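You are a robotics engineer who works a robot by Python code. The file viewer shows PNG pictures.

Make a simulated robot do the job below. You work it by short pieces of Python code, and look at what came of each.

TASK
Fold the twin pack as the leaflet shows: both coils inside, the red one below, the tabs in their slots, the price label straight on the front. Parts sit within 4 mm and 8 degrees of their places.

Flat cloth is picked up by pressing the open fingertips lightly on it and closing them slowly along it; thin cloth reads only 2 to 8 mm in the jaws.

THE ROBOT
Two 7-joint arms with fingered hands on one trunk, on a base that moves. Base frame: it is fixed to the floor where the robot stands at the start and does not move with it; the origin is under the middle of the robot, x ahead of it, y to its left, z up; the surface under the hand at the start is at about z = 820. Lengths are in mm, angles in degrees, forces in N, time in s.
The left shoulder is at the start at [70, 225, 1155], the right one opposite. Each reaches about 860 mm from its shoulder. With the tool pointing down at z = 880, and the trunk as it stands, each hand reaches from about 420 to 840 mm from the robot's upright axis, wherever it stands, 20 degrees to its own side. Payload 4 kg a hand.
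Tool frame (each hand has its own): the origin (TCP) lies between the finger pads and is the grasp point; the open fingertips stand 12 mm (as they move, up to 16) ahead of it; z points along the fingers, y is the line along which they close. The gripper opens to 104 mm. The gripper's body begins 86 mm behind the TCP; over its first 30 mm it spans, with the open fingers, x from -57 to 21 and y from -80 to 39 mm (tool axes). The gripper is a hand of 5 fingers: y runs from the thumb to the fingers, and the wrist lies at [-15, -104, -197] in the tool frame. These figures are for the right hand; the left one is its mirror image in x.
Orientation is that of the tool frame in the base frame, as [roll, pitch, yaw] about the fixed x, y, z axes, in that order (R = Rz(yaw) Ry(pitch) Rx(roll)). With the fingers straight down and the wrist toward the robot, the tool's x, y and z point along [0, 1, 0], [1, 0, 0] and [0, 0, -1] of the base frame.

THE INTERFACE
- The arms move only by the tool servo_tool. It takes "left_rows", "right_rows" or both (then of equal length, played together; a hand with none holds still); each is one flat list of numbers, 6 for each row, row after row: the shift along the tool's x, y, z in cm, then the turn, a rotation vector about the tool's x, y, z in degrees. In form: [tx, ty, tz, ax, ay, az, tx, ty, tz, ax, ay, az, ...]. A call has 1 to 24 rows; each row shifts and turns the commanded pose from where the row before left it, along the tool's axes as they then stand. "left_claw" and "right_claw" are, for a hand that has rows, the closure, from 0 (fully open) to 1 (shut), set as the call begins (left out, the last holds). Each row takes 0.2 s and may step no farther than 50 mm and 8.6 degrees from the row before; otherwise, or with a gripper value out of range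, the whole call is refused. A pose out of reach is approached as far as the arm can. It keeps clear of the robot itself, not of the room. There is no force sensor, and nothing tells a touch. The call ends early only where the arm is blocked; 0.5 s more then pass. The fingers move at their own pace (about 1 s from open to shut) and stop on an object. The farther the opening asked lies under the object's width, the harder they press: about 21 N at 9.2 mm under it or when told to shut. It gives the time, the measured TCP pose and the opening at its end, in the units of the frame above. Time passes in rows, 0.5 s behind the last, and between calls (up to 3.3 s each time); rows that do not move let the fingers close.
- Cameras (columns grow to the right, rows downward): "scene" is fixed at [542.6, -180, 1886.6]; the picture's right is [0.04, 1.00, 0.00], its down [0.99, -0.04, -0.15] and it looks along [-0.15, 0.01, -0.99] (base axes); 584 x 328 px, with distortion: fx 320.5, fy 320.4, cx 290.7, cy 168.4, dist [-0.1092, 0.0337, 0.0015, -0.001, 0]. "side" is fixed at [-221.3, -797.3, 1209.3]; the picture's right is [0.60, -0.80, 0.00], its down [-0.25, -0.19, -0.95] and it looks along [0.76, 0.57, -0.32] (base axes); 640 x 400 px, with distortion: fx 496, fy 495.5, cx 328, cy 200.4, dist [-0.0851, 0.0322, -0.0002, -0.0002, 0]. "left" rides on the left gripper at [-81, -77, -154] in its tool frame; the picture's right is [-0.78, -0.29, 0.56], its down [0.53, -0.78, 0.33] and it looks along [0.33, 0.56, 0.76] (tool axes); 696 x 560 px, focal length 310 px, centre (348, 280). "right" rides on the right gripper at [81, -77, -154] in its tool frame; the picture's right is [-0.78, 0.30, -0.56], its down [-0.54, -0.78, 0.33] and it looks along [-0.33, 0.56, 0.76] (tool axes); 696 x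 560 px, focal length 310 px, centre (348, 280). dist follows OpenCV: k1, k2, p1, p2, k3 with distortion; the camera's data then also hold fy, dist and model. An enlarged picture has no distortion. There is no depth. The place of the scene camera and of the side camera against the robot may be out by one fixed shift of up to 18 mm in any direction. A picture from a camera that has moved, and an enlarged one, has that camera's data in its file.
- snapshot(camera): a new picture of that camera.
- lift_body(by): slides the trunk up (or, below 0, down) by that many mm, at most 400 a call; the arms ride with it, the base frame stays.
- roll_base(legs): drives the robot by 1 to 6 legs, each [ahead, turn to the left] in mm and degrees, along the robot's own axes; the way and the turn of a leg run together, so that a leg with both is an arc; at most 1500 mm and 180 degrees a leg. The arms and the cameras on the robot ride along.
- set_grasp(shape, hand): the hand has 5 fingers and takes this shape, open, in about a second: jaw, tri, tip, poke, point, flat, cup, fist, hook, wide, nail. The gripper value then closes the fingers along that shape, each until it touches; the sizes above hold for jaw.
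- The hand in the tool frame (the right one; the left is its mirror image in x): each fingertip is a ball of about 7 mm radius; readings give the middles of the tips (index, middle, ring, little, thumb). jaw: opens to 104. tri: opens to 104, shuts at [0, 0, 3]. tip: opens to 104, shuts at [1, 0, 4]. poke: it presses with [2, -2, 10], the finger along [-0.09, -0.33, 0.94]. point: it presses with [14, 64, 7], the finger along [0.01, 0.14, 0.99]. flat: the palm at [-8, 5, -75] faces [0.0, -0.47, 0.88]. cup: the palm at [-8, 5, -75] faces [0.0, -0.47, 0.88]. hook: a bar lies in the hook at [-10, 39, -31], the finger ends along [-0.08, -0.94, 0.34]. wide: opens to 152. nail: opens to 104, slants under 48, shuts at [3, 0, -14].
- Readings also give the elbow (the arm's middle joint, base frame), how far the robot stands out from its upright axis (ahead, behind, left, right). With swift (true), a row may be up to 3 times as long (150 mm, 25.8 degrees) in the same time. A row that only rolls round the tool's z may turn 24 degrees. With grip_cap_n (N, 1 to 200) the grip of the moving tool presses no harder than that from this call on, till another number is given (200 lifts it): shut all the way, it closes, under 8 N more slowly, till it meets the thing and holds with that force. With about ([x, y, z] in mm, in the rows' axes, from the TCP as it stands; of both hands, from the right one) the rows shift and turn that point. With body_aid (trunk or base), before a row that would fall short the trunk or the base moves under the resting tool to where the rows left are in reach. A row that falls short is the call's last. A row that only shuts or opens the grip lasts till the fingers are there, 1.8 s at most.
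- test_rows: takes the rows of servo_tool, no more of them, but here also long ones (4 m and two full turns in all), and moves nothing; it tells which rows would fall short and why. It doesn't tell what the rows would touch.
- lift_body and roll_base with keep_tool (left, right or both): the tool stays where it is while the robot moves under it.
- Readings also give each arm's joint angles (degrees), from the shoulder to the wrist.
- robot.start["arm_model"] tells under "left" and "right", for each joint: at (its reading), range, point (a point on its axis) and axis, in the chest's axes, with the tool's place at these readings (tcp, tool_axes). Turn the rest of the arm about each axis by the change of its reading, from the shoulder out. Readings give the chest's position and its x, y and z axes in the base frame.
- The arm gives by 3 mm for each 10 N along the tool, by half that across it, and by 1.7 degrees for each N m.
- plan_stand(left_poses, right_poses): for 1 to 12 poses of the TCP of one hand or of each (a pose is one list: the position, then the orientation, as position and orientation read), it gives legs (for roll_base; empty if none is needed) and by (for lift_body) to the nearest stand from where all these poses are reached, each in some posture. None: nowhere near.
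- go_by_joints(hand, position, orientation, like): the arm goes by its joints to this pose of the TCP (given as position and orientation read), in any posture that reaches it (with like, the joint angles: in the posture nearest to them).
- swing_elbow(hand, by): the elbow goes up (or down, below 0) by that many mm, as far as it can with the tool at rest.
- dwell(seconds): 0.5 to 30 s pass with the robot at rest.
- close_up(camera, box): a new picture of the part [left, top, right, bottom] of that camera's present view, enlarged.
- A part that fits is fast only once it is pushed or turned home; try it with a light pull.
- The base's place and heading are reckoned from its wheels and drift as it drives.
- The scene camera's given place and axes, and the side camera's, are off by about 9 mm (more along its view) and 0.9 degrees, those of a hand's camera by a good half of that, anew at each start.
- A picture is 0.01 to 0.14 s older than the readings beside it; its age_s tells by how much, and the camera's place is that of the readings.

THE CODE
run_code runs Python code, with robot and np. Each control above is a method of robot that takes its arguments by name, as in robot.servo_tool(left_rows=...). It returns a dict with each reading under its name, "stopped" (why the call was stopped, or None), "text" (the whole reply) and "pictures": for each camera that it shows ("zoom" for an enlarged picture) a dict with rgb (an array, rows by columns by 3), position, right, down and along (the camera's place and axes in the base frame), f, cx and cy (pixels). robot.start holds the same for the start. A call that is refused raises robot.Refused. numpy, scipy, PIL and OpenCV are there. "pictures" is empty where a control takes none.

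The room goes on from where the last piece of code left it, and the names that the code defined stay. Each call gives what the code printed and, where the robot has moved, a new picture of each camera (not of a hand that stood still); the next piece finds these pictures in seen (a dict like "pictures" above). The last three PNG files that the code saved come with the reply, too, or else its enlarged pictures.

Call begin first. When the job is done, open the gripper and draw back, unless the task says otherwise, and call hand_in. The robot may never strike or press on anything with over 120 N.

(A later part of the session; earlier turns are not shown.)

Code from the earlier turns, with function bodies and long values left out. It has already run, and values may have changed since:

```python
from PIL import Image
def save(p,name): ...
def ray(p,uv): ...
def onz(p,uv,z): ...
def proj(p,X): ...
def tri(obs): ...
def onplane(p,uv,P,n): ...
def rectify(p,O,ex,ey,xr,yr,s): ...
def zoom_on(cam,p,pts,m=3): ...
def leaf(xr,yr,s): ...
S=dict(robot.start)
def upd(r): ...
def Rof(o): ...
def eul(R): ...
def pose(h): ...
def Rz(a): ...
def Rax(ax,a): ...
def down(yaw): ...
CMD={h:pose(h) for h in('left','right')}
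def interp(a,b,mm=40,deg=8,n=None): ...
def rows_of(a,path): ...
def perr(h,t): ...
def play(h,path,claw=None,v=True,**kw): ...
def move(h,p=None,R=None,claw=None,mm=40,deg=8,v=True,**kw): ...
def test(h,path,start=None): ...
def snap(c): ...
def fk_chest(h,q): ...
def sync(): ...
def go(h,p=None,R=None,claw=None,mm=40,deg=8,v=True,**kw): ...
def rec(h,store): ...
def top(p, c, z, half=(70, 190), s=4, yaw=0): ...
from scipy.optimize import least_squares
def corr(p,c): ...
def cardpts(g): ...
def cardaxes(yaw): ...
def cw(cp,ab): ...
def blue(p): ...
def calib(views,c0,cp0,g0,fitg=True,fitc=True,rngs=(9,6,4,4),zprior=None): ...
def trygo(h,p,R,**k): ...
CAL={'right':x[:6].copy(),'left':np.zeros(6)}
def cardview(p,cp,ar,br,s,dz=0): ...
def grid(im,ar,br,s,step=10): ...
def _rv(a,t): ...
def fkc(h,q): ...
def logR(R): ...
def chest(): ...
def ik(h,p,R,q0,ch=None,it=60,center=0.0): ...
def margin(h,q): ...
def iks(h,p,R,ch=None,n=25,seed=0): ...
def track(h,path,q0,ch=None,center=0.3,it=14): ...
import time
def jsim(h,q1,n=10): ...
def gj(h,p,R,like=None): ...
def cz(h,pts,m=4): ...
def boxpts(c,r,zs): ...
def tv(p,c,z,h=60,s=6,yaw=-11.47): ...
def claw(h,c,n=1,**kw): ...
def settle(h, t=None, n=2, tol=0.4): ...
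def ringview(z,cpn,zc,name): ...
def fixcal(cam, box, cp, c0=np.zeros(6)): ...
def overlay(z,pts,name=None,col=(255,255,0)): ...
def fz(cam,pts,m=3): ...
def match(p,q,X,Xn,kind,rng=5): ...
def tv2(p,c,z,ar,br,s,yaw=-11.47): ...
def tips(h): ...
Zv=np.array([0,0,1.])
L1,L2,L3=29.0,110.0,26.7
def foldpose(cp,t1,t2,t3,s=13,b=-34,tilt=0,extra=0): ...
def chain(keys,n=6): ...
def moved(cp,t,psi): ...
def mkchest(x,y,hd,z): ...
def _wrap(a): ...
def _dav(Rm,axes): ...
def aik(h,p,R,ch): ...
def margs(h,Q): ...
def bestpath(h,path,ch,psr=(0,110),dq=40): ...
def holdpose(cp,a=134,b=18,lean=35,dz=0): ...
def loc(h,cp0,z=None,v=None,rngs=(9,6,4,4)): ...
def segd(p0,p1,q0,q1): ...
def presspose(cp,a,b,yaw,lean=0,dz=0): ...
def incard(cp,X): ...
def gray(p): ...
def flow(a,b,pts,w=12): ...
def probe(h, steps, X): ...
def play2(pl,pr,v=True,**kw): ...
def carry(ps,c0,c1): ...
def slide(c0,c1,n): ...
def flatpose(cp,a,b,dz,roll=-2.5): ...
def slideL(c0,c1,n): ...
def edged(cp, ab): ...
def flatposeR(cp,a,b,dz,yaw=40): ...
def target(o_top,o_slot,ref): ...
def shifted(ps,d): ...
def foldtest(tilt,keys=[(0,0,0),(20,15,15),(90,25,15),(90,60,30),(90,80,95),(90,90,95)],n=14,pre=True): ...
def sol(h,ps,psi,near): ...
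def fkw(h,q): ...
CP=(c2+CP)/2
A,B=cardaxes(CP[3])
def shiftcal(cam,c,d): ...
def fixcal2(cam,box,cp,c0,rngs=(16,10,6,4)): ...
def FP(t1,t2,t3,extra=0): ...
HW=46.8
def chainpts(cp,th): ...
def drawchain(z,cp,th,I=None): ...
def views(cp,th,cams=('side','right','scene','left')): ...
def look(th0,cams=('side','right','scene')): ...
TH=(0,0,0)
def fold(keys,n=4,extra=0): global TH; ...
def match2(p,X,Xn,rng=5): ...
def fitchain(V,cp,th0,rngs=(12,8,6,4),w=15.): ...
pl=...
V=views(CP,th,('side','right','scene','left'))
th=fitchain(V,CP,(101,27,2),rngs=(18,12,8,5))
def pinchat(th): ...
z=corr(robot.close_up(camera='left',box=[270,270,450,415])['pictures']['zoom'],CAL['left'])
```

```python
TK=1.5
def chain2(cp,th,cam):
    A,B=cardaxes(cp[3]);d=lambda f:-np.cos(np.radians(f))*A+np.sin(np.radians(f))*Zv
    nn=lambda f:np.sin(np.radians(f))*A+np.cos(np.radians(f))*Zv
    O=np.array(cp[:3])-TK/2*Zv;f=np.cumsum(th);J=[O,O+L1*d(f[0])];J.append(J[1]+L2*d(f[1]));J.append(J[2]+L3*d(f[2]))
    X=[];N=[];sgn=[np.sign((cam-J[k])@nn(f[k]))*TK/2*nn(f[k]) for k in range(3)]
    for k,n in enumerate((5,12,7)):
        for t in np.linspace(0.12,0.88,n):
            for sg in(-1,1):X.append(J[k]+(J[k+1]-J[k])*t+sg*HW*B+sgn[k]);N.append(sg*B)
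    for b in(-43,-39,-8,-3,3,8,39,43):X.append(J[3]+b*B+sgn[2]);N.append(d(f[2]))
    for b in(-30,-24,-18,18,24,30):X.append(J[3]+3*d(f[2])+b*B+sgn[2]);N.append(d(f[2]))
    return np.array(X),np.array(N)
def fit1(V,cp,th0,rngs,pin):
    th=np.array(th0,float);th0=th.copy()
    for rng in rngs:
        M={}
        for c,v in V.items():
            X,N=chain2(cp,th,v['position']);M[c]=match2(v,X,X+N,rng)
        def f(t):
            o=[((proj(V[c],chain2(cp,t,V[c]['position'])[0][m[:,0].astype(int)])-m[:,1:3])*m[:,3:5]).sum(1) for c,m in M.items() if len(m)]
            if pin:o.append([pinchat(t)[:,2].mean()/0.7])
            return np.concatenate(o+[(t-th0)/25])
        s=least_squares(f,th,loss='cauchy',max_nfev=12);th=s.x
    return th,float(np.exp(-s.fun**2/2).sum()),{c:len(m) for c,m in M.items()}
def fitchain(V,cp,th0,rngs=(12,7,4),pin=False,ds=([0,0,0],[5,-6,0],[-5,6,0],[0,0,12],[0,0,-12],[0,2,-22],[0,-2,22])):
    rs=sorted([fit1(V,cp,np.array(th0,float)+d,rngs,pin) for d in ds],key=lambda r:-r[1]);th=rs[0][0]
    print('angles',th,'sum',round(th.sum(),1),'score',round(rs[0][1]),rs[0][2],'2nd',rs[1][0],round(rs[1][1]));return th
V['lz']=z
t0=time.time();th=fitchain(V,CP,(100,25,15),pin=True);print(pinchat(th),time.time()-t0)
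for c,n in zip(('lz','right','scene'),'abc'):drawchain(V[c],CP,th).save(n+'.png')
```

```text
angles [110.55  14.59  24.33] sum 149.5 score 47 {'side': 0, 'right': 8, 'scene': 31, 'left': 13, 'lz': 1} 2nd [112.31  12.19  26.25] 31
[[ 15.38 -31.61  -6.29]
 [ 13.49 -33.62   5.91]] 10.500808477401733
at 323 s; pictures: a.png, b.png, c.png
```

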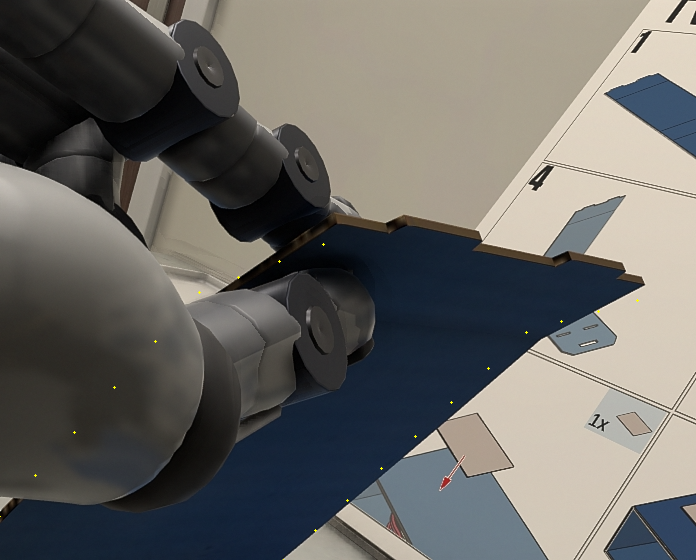

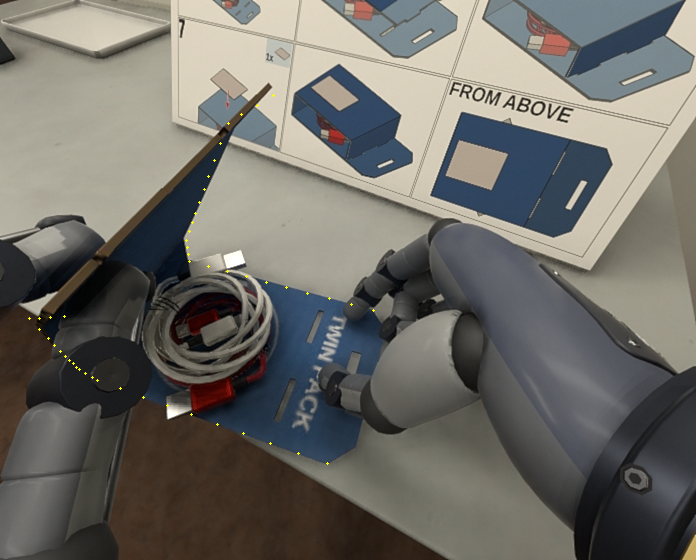

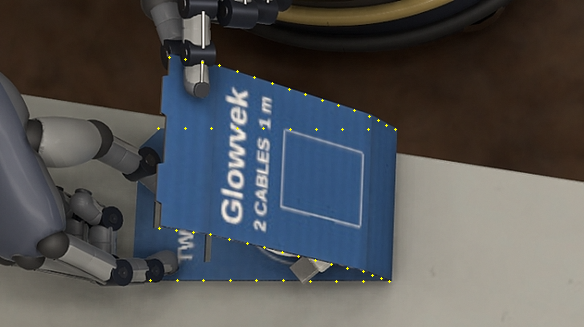

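```python
X,e=tri([(V['lz'],(643,282)),(V['right'],(271,86)),(V['scene'],(161,229))]);print('far shoulder',incard(CP,X),e)
X,e=tri([(V['lz'],(335,219)),(V['right'],(44,319))]);print('near shoulder',incard(CP,X),e)
X,e=tri([(V['lz'],(643,282)),(V['right'],(271,86))]);print('far shoulder',incard(CP,X),e)
print(incard(CP,chainpts(CP,th)[2]),incard(CP,tips('left'))[[0,4]])
z1=corr(robot.close_up(camera='left',box=[200,370,430,555])['pictures']['zoom'],CAL['left']);drawchain(z1,CP,th).save('a.png')
z2=corr(robot.close_up(camera='right',box=[110,210,350,430])['pictures']['zoom'],CAL['right']);drawchain(z2,CP,th).save('b.png')
```

```text
far shoulder [ 95.47  47.89 133.03] [0.81, 0.42, 0.74]
near shoulder [ 98.95 -48.97 134.29] [0.36, 0.36]
far shoulder [ 97.14  45.6  133.72] [0.19, 0.19]
[[  0.     0.    -0.75]
 [ 10.18   0.    26.41]
 [ 73.49   0.   116.36]
 [ 96.48   0.   129.93]] [[ 83.53 -31.61 129.59]
 [ 88.11 -33.62 118.13]]
at 323 s; pictures: a.png, b.png
```

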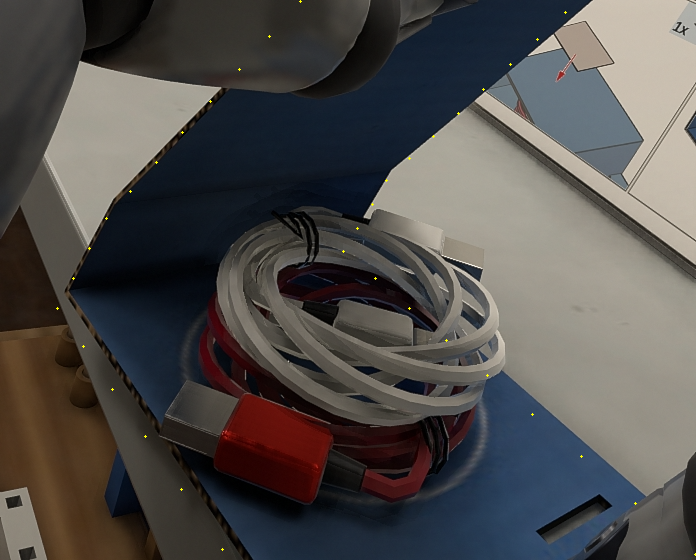

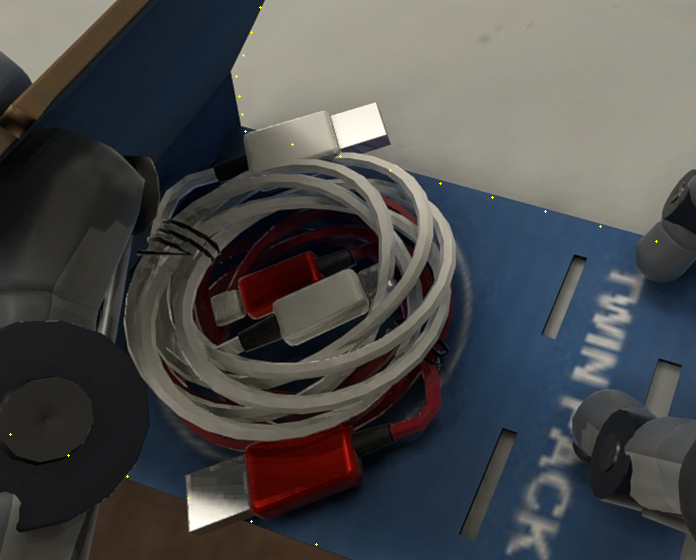

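```python
claw('left',1.0,n=1,grip_cap_n=12)
SS=11
fold([(96,40,12),(92,55,25)],n=3)
V=views(CP,TH,('side','right','scene'));th=fitchain(V,CP,TH,pin=False);print(pinchat(th))
for c,n in zip(V,'abc'):drawchain(V[c],CP,th).save(n+'.png')
```

```text
left at [ 226.9 -472.8  911.3] err [-0.6  -0.32 -0.22] [-0.    0.2  -0.03] w 0.0 q [ 24.  18. -62.  88. -98. -80. 114.]
[[-1.7, 3.4, 3.9], [-0.4, -7.7, 3.2]] right [ 0.2   1.16 -2.13]
angles [93.88 54.27 23.73] sum 171.9 score 51 {'side': 13, 'right': 28, 'scene': 35} 2nd [93.95 54.51 21.  ] 48
[[ 10.46 -33.14  -6.16]
 [  9.28 -34.02   4.94]]
at 326 s; pictures: scene, left, side, a.png, b.png, c.png
```

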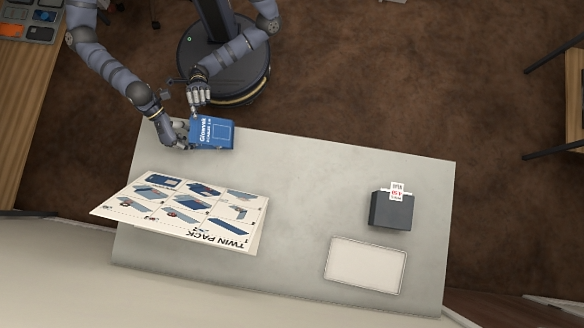

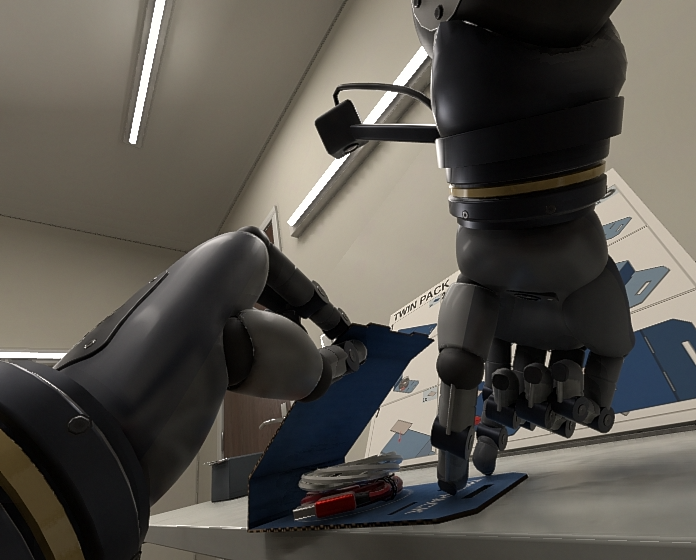

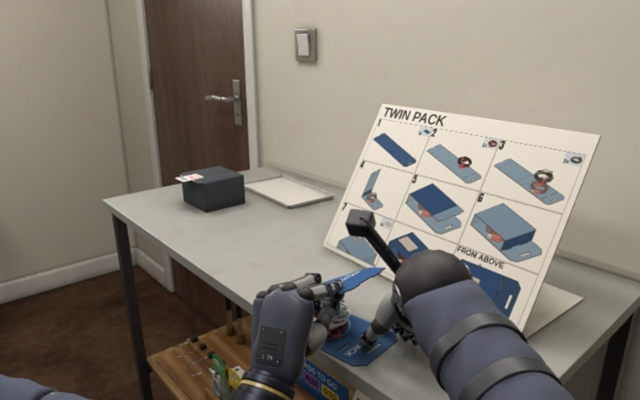

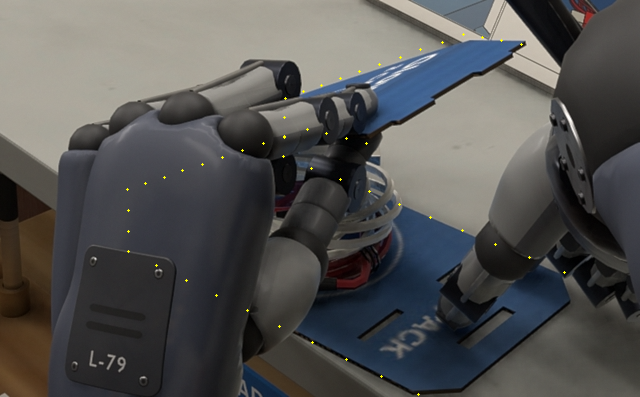

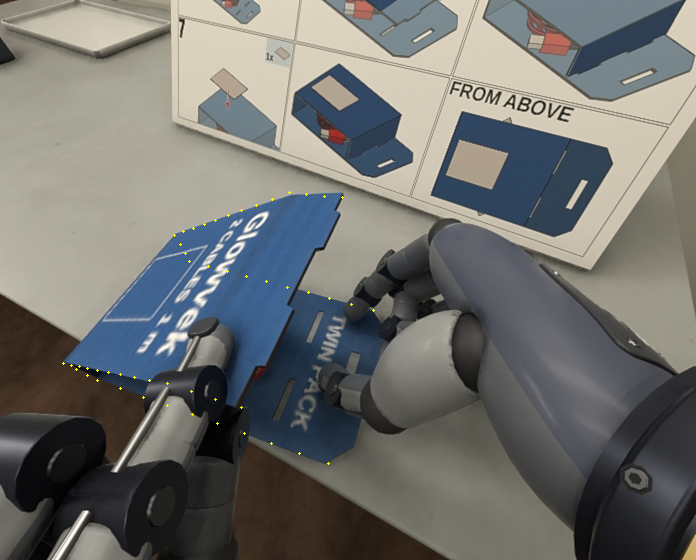

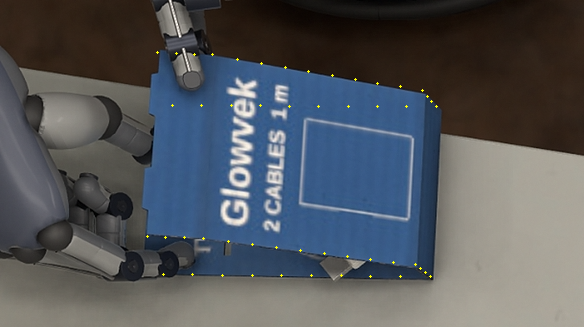

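```python
SS=10
fold([(91,64,55),(91,67,80)],n=4)
V=views(CP,TH,('side','right','scene'));th=fitchain(V,CP,TH,pin=False);print(pinchat(th))
for c,n in zip(V,'abc'):drawchain(V[c],CP,th).save(n+'.png')
```

```text
left at [ 227.2 -476.1  880.9] err [-1.05 -0.38  0.88] [-0.06 -0.03 -0.12] w 0.0 q [  30.   37.  -71.   95. -104.  -50.   74.]
[[-1.7, 3.4, 3.9], [-0.4, -7.7, 3.2]] right [ 0.1   1.16 -2.13]
angles [88.82 70.95 72.69] sum 232.5 score 43 {'side': 21, 'right': 24, 'scene': 27} 2nd [89.61 70.03 73.54] 39
[[  9.49 -32.67  -3.38]
 [  7.25 -33.61   7.55]]
at 330 s; pictures: scene, left, side, a.png, b.png, c.png
```

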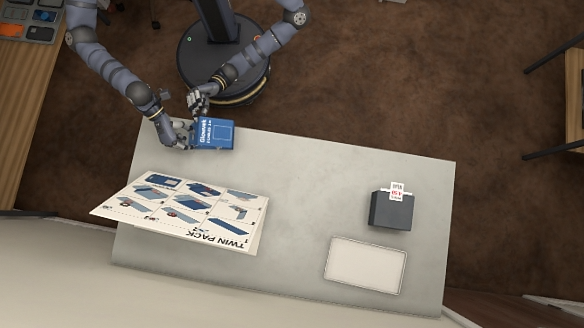

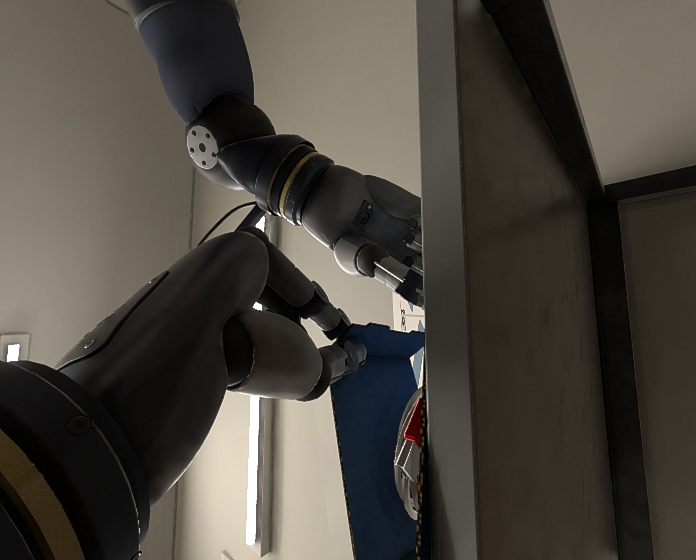

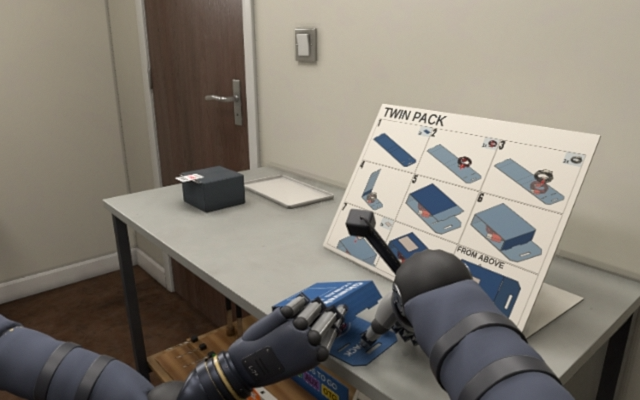

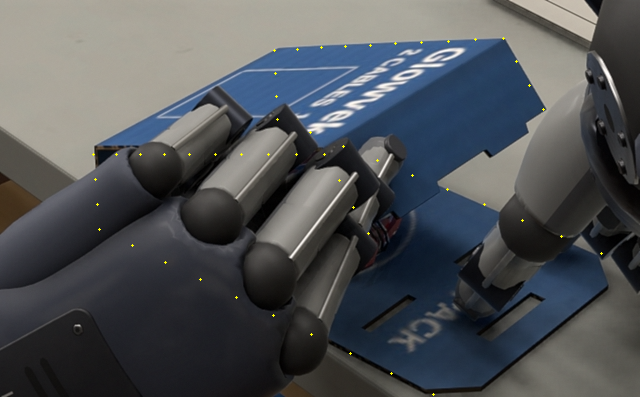

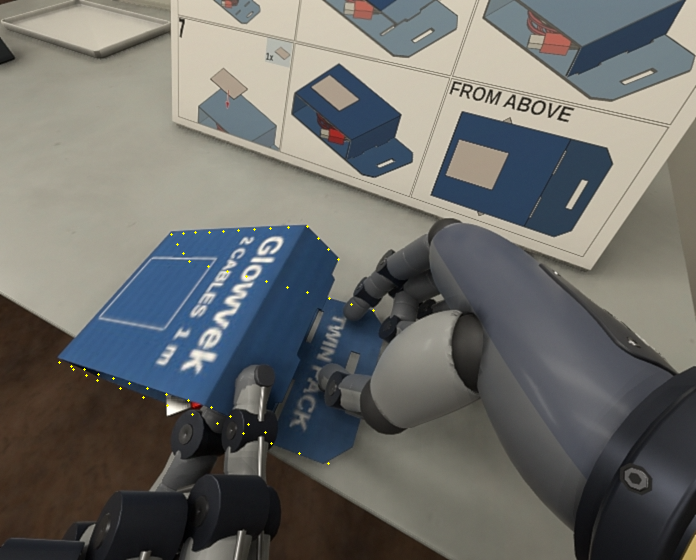

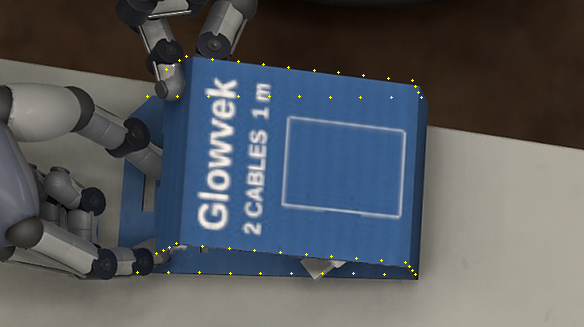

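```python
SS=9
fold([(91,74,96)],n=3,extra=5)
V=views(CP,TH,('side','right','scene'));th=fitchain(V,CP,TH,pin=False);print(pinchat(th))
zr=cz('right',cw(CP,[[80,-60],[80,60],[140,-60],[140,60]]).tolist()+(cw(CP,[[105,-50],[105,50]])+[0,0,60]).tolist());drawchain(zr,CP,th).save('b.png')
drawchain(V['side'],CP,th).save('a.png')
z=corr(robot.close_up(camera='left',box=[280,270,460,415])['pictures']['zoom'],CAL['left']);drawchain(z,CP,th).save('c.png')
```

```text
left at [ 227.4 -478.   869. ] err [-1.26  1.43 -0.46] [ 0.07 -0.1  -0.04] w 0.0 q [ 31.  42. -69. 101. -93. -31.  45.]
[[-1.7, 3.4, 3.9], [-0.4, -7.7, 3.2]] right [ 0.2   1.16 -2.13]
angles [115.34  47.39 179.59] sum 342.3 score 22 {'side': 2, 'right': 17, 'scene': 16} 2nd [120.66  40.04 167.63] 19
[[  7.54 -32.39  -9.04]
 [ 18.05 -33.31  -5.3 ]]
at 332 s; pictures: scene, left, side, b.png, a.png, c.png
```

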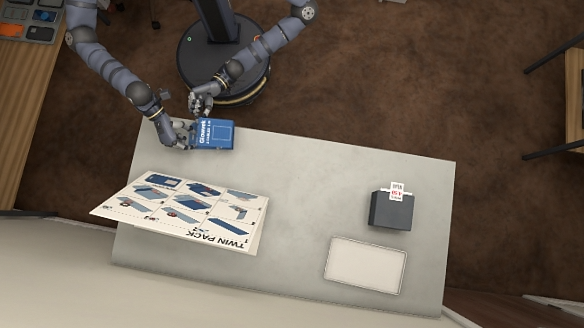

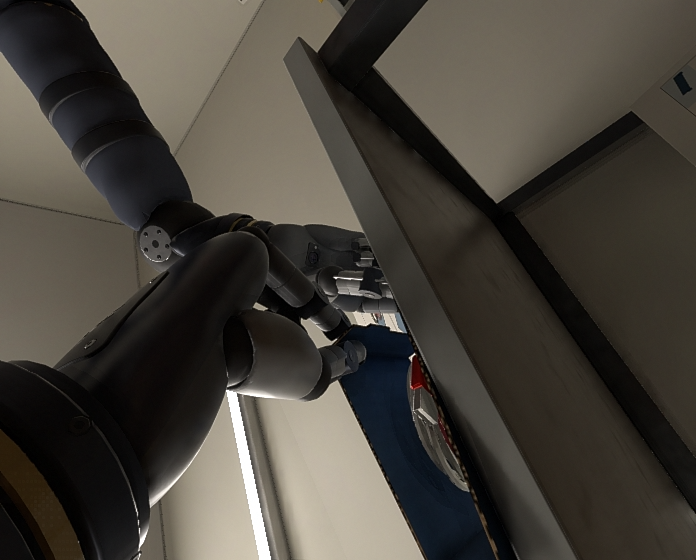

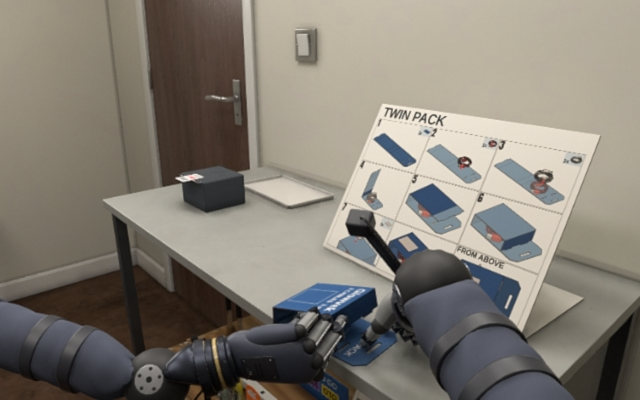

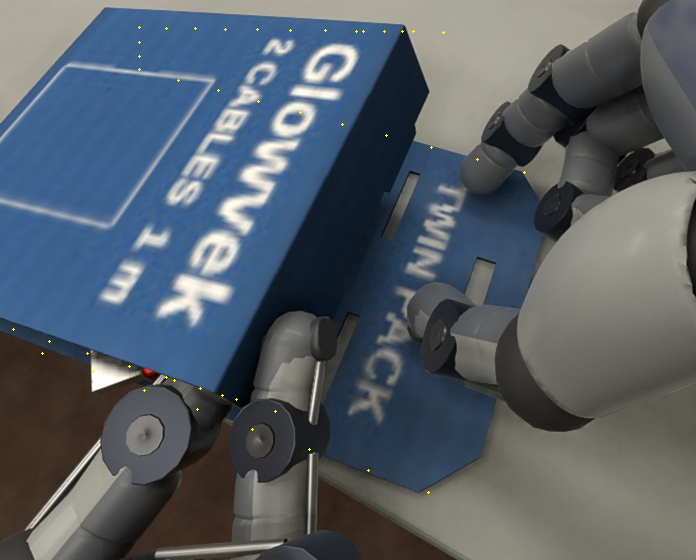

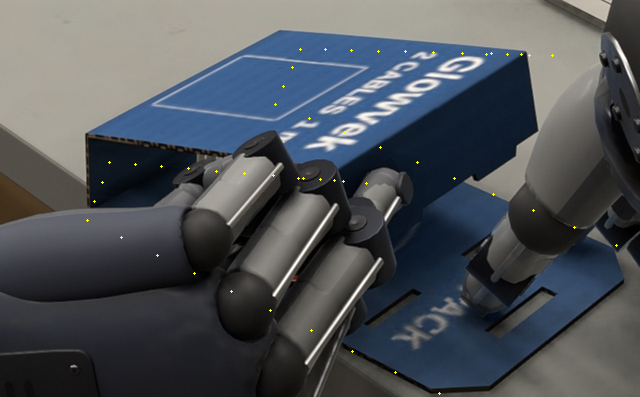

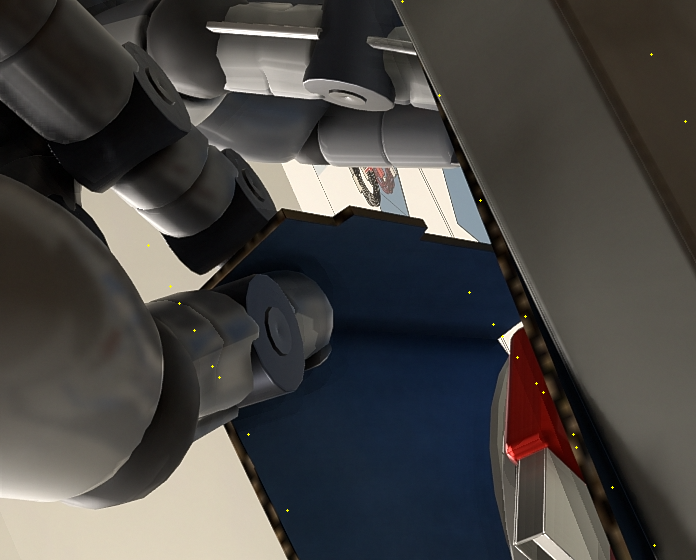

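```python
sdv=V['side']
def onb(p,uv,b):
    o,d=ray(p,uv);return o+d*((b-(o-CP[:3])@B)/(d@B))
for n,ur,us in(('c2far',(106,8),(281,30)),('c3far',(403,24),(527,52)),('shfar',(428,91),(537,133))):
    X,e=tri([(zr,ur),(sdv,us)]);print(n,incard(CP,X),e,'right only',incard(CP,onb(zr,ur,HW)),'side only',incard(CP,onb(sdv,us,HW)))
print('c3near',incard(CP,onb(zr,(216,391),-HW)),'c2near',incard(CP,onb(sdv,(86,133),-HW)))
print('tab',incard(CP,onb(sdv,(516,155),34.5)),incard(CP,onb(sdv,(478,177),13.5)))
for p,uvs in((zr,[(409,172),(419,173),(383,234),(394,237),(347,313),(359,316)]),(sdv,[(414,290),(422,295),(372,326)])):
    print([np.round(incard(CP,onz(p,uv,CP[2]))[:2],1).tolist() for uv in uvs])
print(incard(CP,tips('left'))[[0,4]])
```

```text
c2far [ 1.45 48.51 29.22] [0.65, 0.65] right only [ 3.2  46.8  31.82] side only [ 3.62 46.8  30.16]
c3far [104.71  50.86  53.19] [0.41, 0.41] right only [106.23  46.8   57.58] side only [107.95  46.8   56.15]
shfar [110.33  49.7   26.43] [0.12, 0.12] right only [111.69  46.8   30.76] side only [112.15  46.8   28.41]
c3near [105.55 -46.8   57.82] c2near [  2.17 -46.8   32.37]
tab [112.56  34.5   26.41] [112.91  13.5   28.85]
[[107.5, 35.5], [110.7, 36.1], [107.5, 13.0], [111.0, 13.1], [106.6, -12.4], [110.2, -12.1]]
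[[107.7, -12.5], [111.2, -13.1], [108.8, -34.6]]
[[113.01 -32.39  47.22]
 [101.86 -33.31  47.59]]
at 332 s; pictures: none, as the robot has not moved
```

```python
def pinchpt(): return tips('left')[[0,4]].mean(0)
def nudge(da,dh,dphi=0,mm=3,deg=2,db=0):
    p,R=CMD['left'];c=p+R@np.array([-1,-2.1,3.5])
    Q=Rax(B,dphi);t=(c+Q@(p-c)+da*A+dh*Zv+db*B,Q@R)
    go('left',*t,mm=mm,deg=deg);print('pinch',incard(CP,pinchpt()),np.array(S['left_fingertips'])[[0,4]].tolist())
print(Rax(B,10)@(-A), 'should tilt upward')
nudge(1.5,-12,5)
nudge(0.2,-7.5,3)
def tabviews():
    zr=cz('right',cw(CP,[[92,-50],[92,50],[125,-50],[125,50]]).tolist()+(cw(CP,[[105,-50],[105,50]])+[0,0,42]).tolist())
    zs=fz('side',cw(CP,[[95,-50],[95,50],[128,-50],[128,50]]).tolist()+(cw(CP,[[105,-50],[105,50]])+[0,0,42]).tolist())
    save(zr,'a.png');save(zs,'b.png');return zr,zs
zr,zs=tabviews()
```

```text
[0.04 0.98 0.17] should tilt upward
left at [ 227.4 -480.2  856.8] err [-1.33  2.1  -0.44] [ 0.19  0.16 -0.07] w 0.0 q [ 30.  42. -69. 101. -91. -29.  40.]
pinch [109.24 -32.73  35.57] [[-1.7, 3.4, 3.9], [-0.1, -8.4, 3.3]]
left at [ 228.2 -478.   848.2] err [-2.14 -0.32  0.55] [ 0.4   0.17 -0.01] w 0.0 q [ 30.  42. -69. 100. -91. -28.  37.]
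pinch [107.01 -32.03  27.09] [[-1.7, 3.4, 3.9], [-0.1, -8.4, 3.3]]
at 334 s; pictures: scene, left, side, a.png, b.png
```

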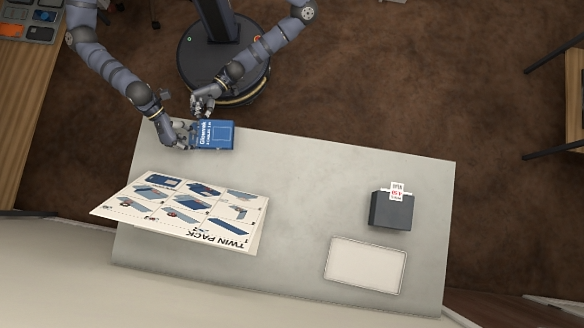

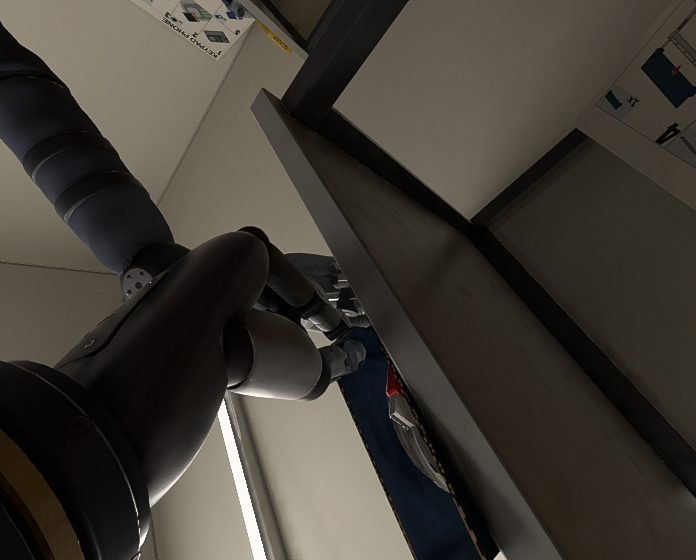

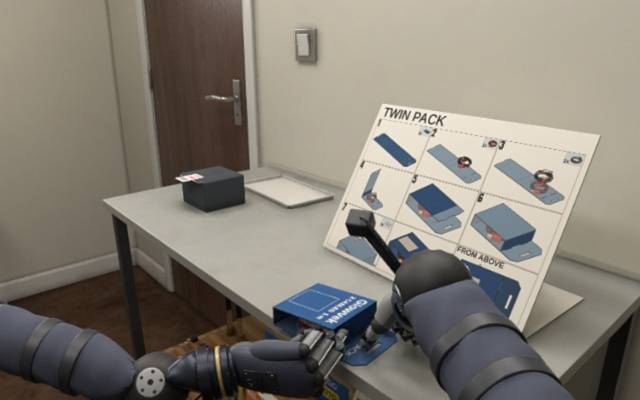

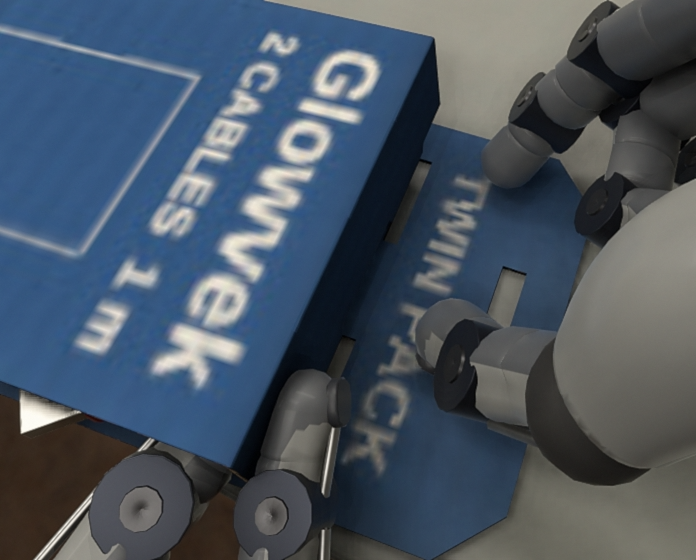

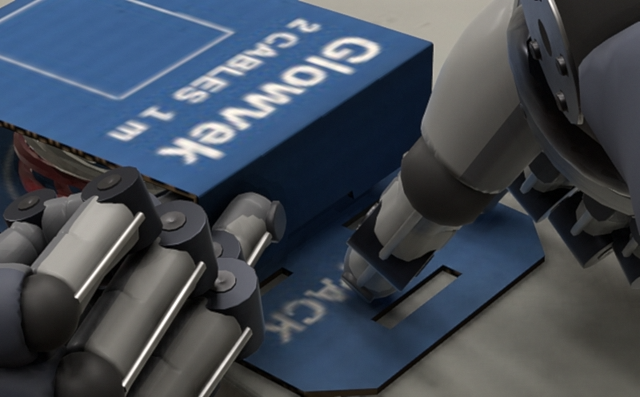

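```python
def bright(z,g=0.6,k=1.5):
    im=np.asarray(z['rgb']).astype(float)/255;im=np.clip(im**g*1.1,0,1);I=Image.fromarray((im*255).astype(np.uint8));return I.resize((int(I.width*k),int(I.height*k)),Image.BICUBIC)
def tabzoom():
    pts=np.vstack([cw(CP,[[104,5],[104,50],[118,5],[118,50]]),cw(CP,[[110,5],[110,50]])+[0,0,14]])
    zr=cz('right',pts,6);zs=fz('side',pts,6)
    bright(zr).save('a.png');bright(zs).save('b.png');return zr,zs
zr2,zs2=tabzoom()
for n,ur,us in(('c3far',(434,38),(433,43)),('shfar',(440,105),None)):
    print(n,incard(CP,onb(zr,ur,HW)),None if us is None else incard(CP,onb(zs,us,HW)))
```

```text
c3far [110.19  46.8   38.08] [110.92  46.8   37.15]
shfar [110.15  46.8   10.72] None
at 334 s; pictures: a.png, b.png
```

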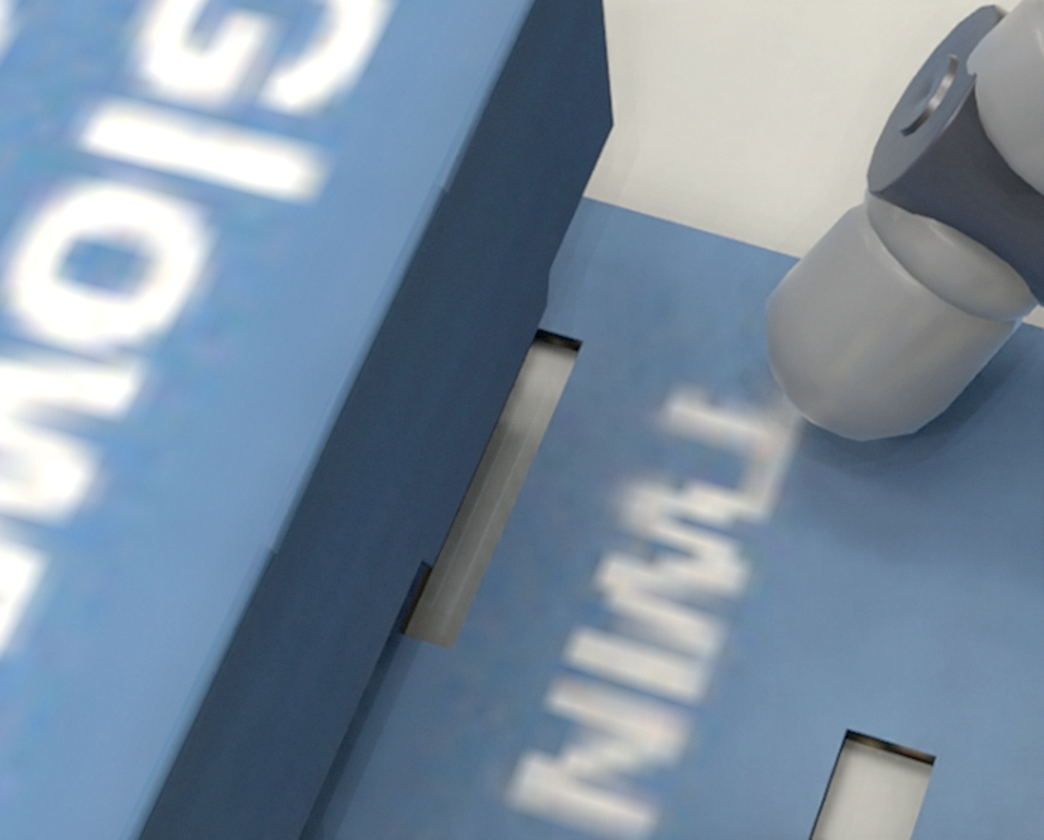

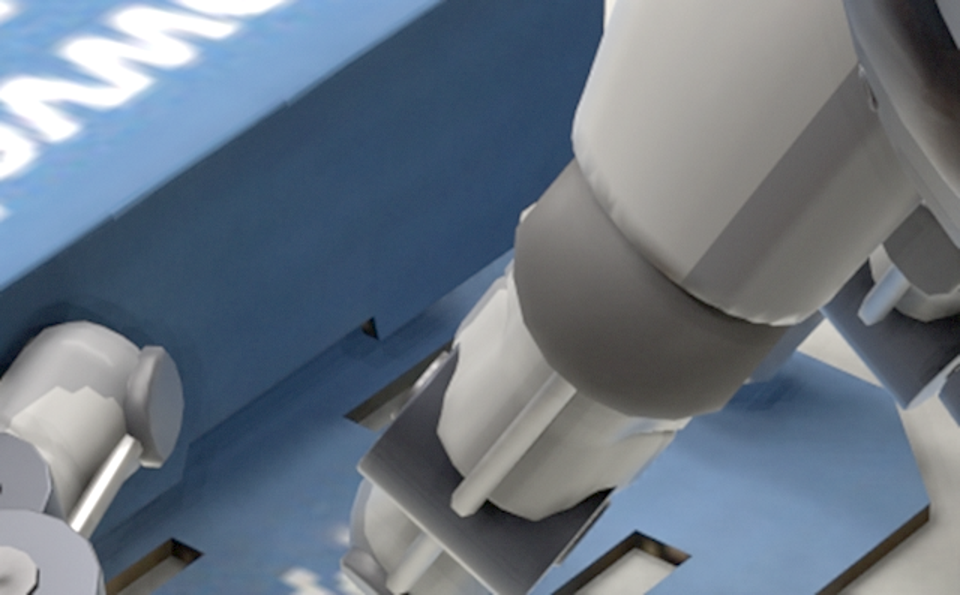

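```python
sl=np.array([incard(CP,onz(zr2,np.array(uv)/1.5,CP[2])) for uv in[(539,329),(582,341),(404,633),(452,647)]]);print(sl)
bf=sl[:2,1].mean();bn=sl[2:,1].mean();mid=(bf+bn)/2
print(incard(CP,onb(zr2,np.array((547,305))/1.5,mid+10.5)),incard(CP,onb(zr2,np.array((432,568))/1.5,mid-10.5)),incard(CP,onb(zr2,np.array((612,126))/1.5,mid+22.8)))
print([incard(CP,onz(zs2,np.array(uv)/1.5,CP[2])) for uv in[(344,417),(378,430)]],incard(CP,onb(zs2,np.array((379,339))/1.5,13.5)))
nudge(0,-5.5,0,mm=2)
zr2,zs2=tabzoom()
```

```text
[[108.    36.18   0.  ]
 [111.15  36.17   0.  ]
 [107.43  12.38   0.  ]
 [110.75  12.39   0.  ]]
[109.56  34.78   6.35] [109.7   13.78   8.26] [110.08  47.08  10.55]
[array([107.8 ,  11.52,   0.  ]), array([111.3 ,  11.76,   0.  ])] [110.13  13.5    7.83]
left at [ 227.3 -479.3  844.2] err [-1.24  0.98 -0.95] [0.61 0.13 0.01] w 0.0 q [ 30.  42. -70.  99. -92. -28.  38.]
pinch [108.35 -32.87  23.08] [[-1.7, 3.4, 3.9], [-0.1, -8.4, 3.3]]
at 335 s; pictures: scene, left, side, a.png, b.png
```

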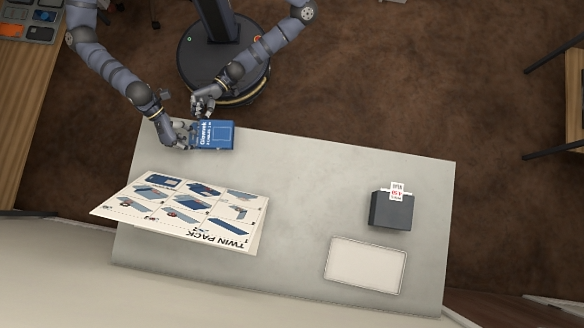

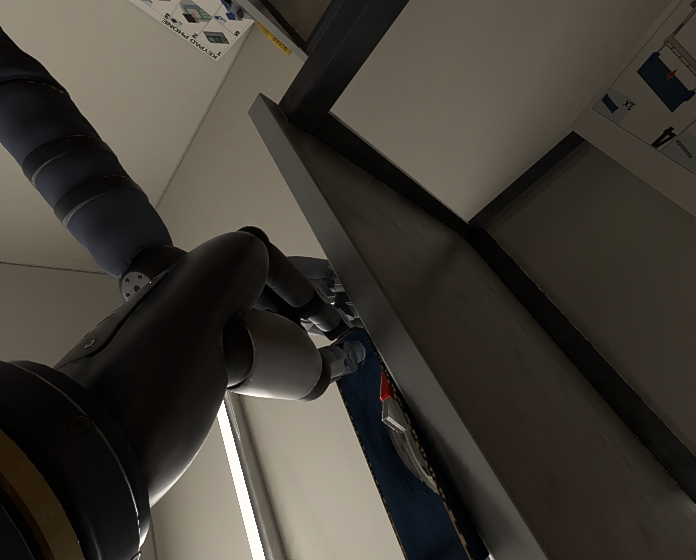

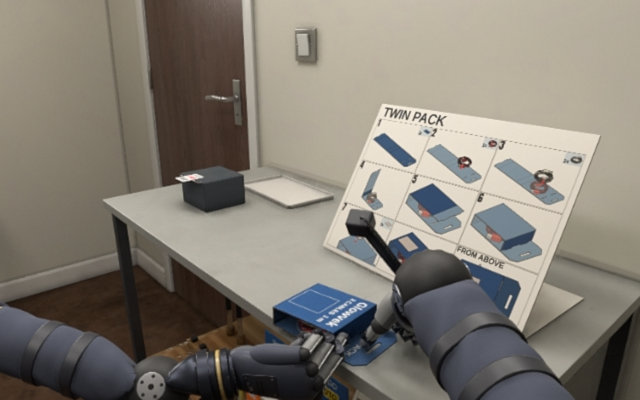

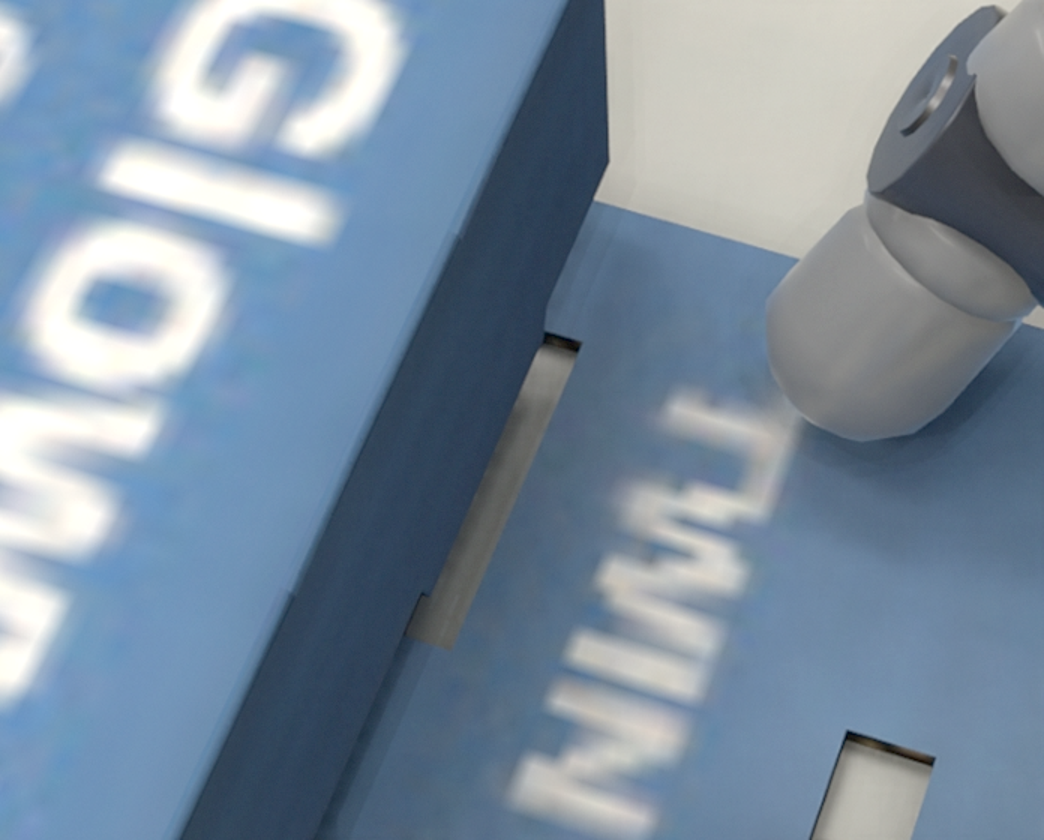

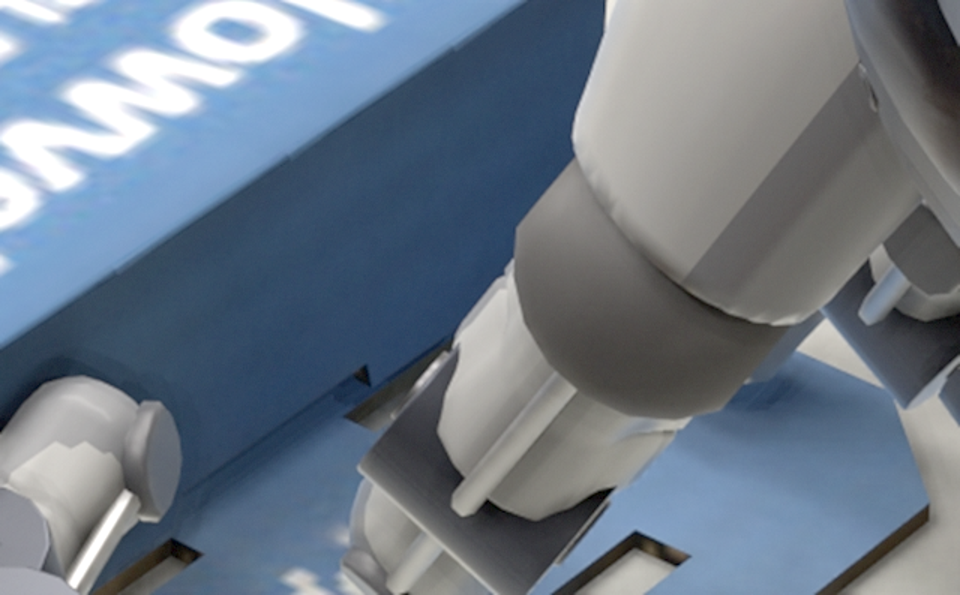

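```python
print(incard(CP,onb(zr2,np.array((545,333))/1.5,mid+10.5)),incard(CP,onb(zr2,np.array((430,597))/1.5,mid-10.5)),incard(CP,onb(zs2,np.array((371,387))/1.5,13.3)))
nudge(0.9,-1.5,0,mm=1)
nudge(0,-2.0,0,mm=1)
zr2,zs2=tabzoom()
```

```text
[109.18  34.78   2.41] [109.14  13.78   3.67] [109.42  13.3    2.78]
left at [ 226.7 -481.3  842.5] err [-0.68  2.08 -0.75] [0.61 0.13 0.01] w 0.0 q [ 30.  41. -70.  99. -92. -28.  39.]
pinch [110.37 -33.38  21.38] [[-1.7, 3.4, 3.9], [-0.1, -8.4, 3.3]]
left at [ 226.7 -480.1  840.5] err [-0.68  0.88 -0.75] [0.49 0.09 0.09] w 0.0 q [ 30.  41. -70.  99. -93. -28.  39.]
pinch [108.78 -33.18  17.72] [[-4.4, 2.6, 3.8], [-0.8, -8.2, 3.3]]
at 337 s; pictures: scene, side, a.png, b.png
```

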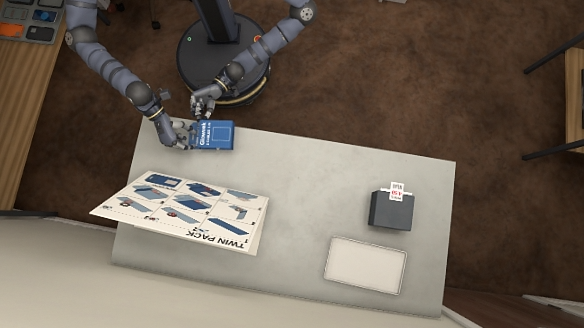

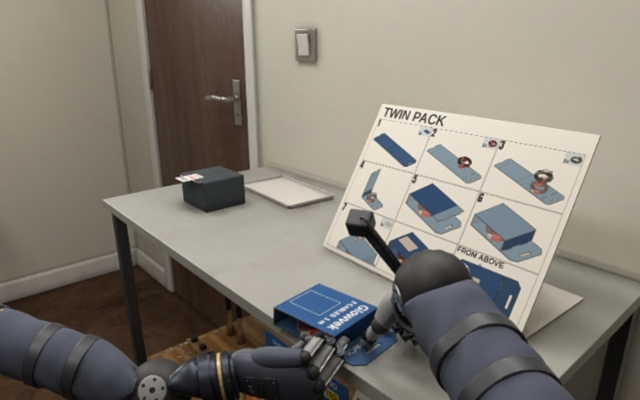

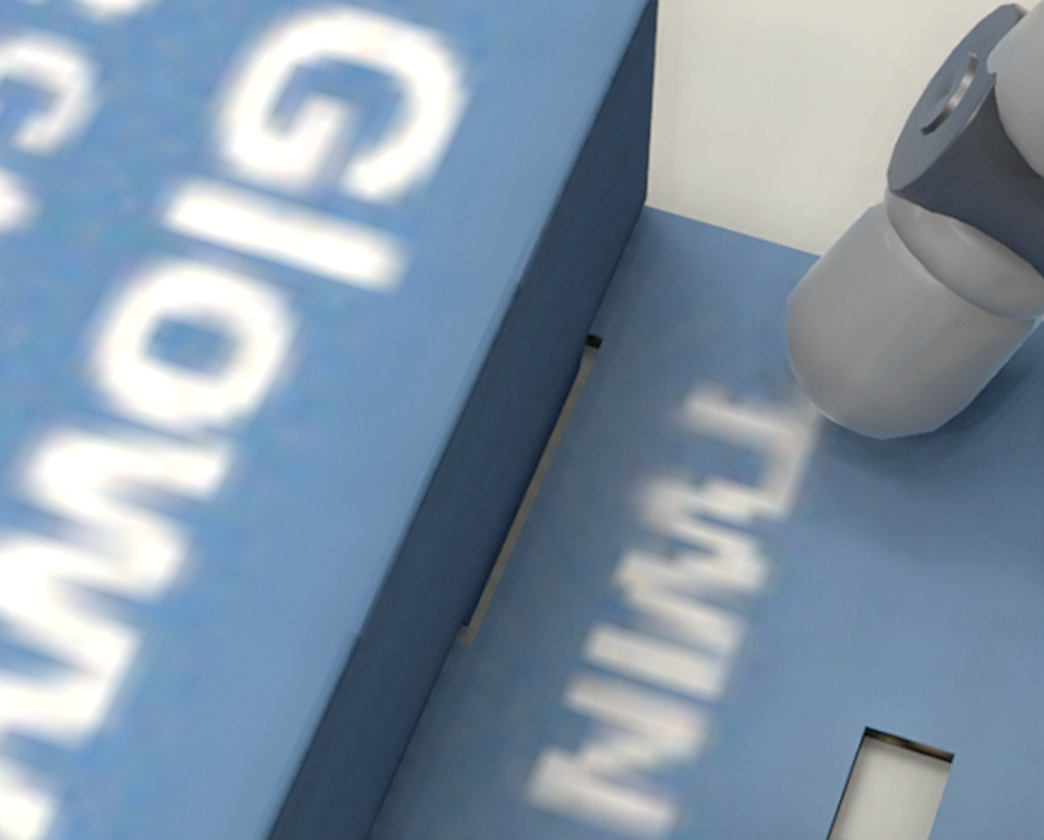

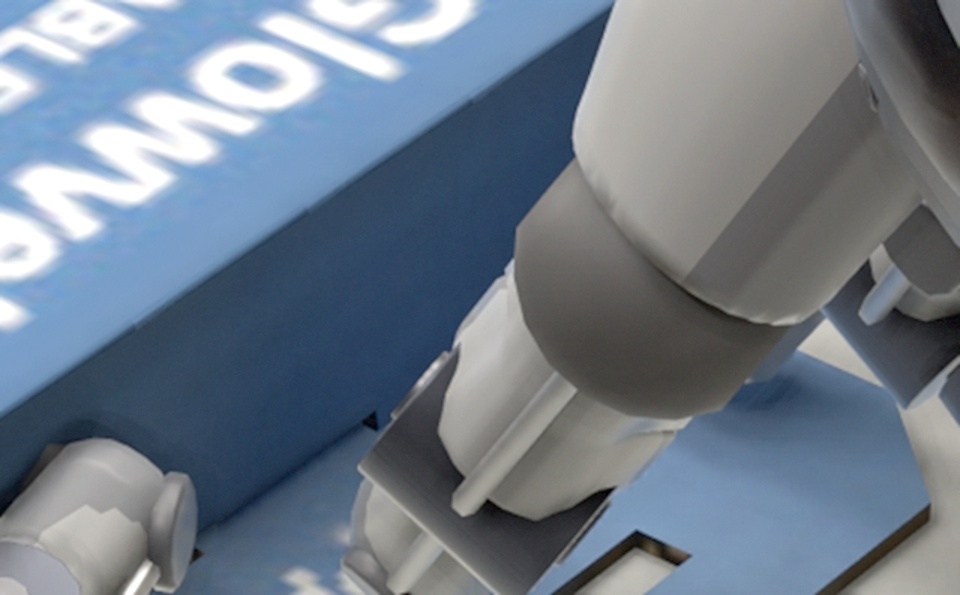

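```python
pts=[(340/1.5,100/1.5),(290/1.5,230/1.5),(225/1.5,335/1.5),(110/1.5,480/1.5)]
za=zr2
nudge(0,-2.5,0,mm=1);zr2,zs2=tabzoom();print('push: front moved px',flow(za,zr2,pts,20).mean(0),'back',flow(za,zr2,[(870/1.5,735/1.5),(690/1.5,650/1.5)],20).mean(0))
za=zr2
nudge(0,4.0,0,mm=1);zr2,zs2=tabzoom();print('pull: front moved px',flow(za,zr2,pts,20).mean(0),'back',flow(za,zr2,[(870/1.5,735/1.5),(690/1.5,650/1.5)],20).mean(0))
nudge(0,-2.5,0,mm=1)
```

```text
left at [ 226.9 -479.7  839.1] err [-0.88  0.48 -1.85] [0.35 0.15 0.08] w 0.0 q [ 30.  41. -70.  98. -93. -28.  39.]
pinch [108.91 -33.37  17.81] [[-2.2, 3.1, 3.7], [0.1, -7.8, 3.2]]
push: front moved px [-0.95 -0.66] back [-1.01  0.01]
left at [ 228.1 -479.1  840.9] err [-2.08 -0.12  0.35] [0.27 0.02 0.17] w 0.0 q [ 30.  41. -70.  99. -92. -28.  38.]
pinch [108.26 -32.19  19.6 ] [[-2.2, 3.1, 3.7], [0.1, -7.8, 3.2]]
pull: front moved px [ -5.69 -14.47] back [ 0.41 -0.62]
left at [ 228.  -479.6  840.4] err [-1.98  0.38 -1.65] [0.28 0.13 0.08] w 0.0 q [ 30.  41. -70.  99. -92. -28.  39.]
pinch [108.76 -32.27  19.11] [[-2.2, 3.1, 3.7], [0.1, -7.8, 3.2]]
at 339 s; pictures: scene, side, a.png, b.png
```

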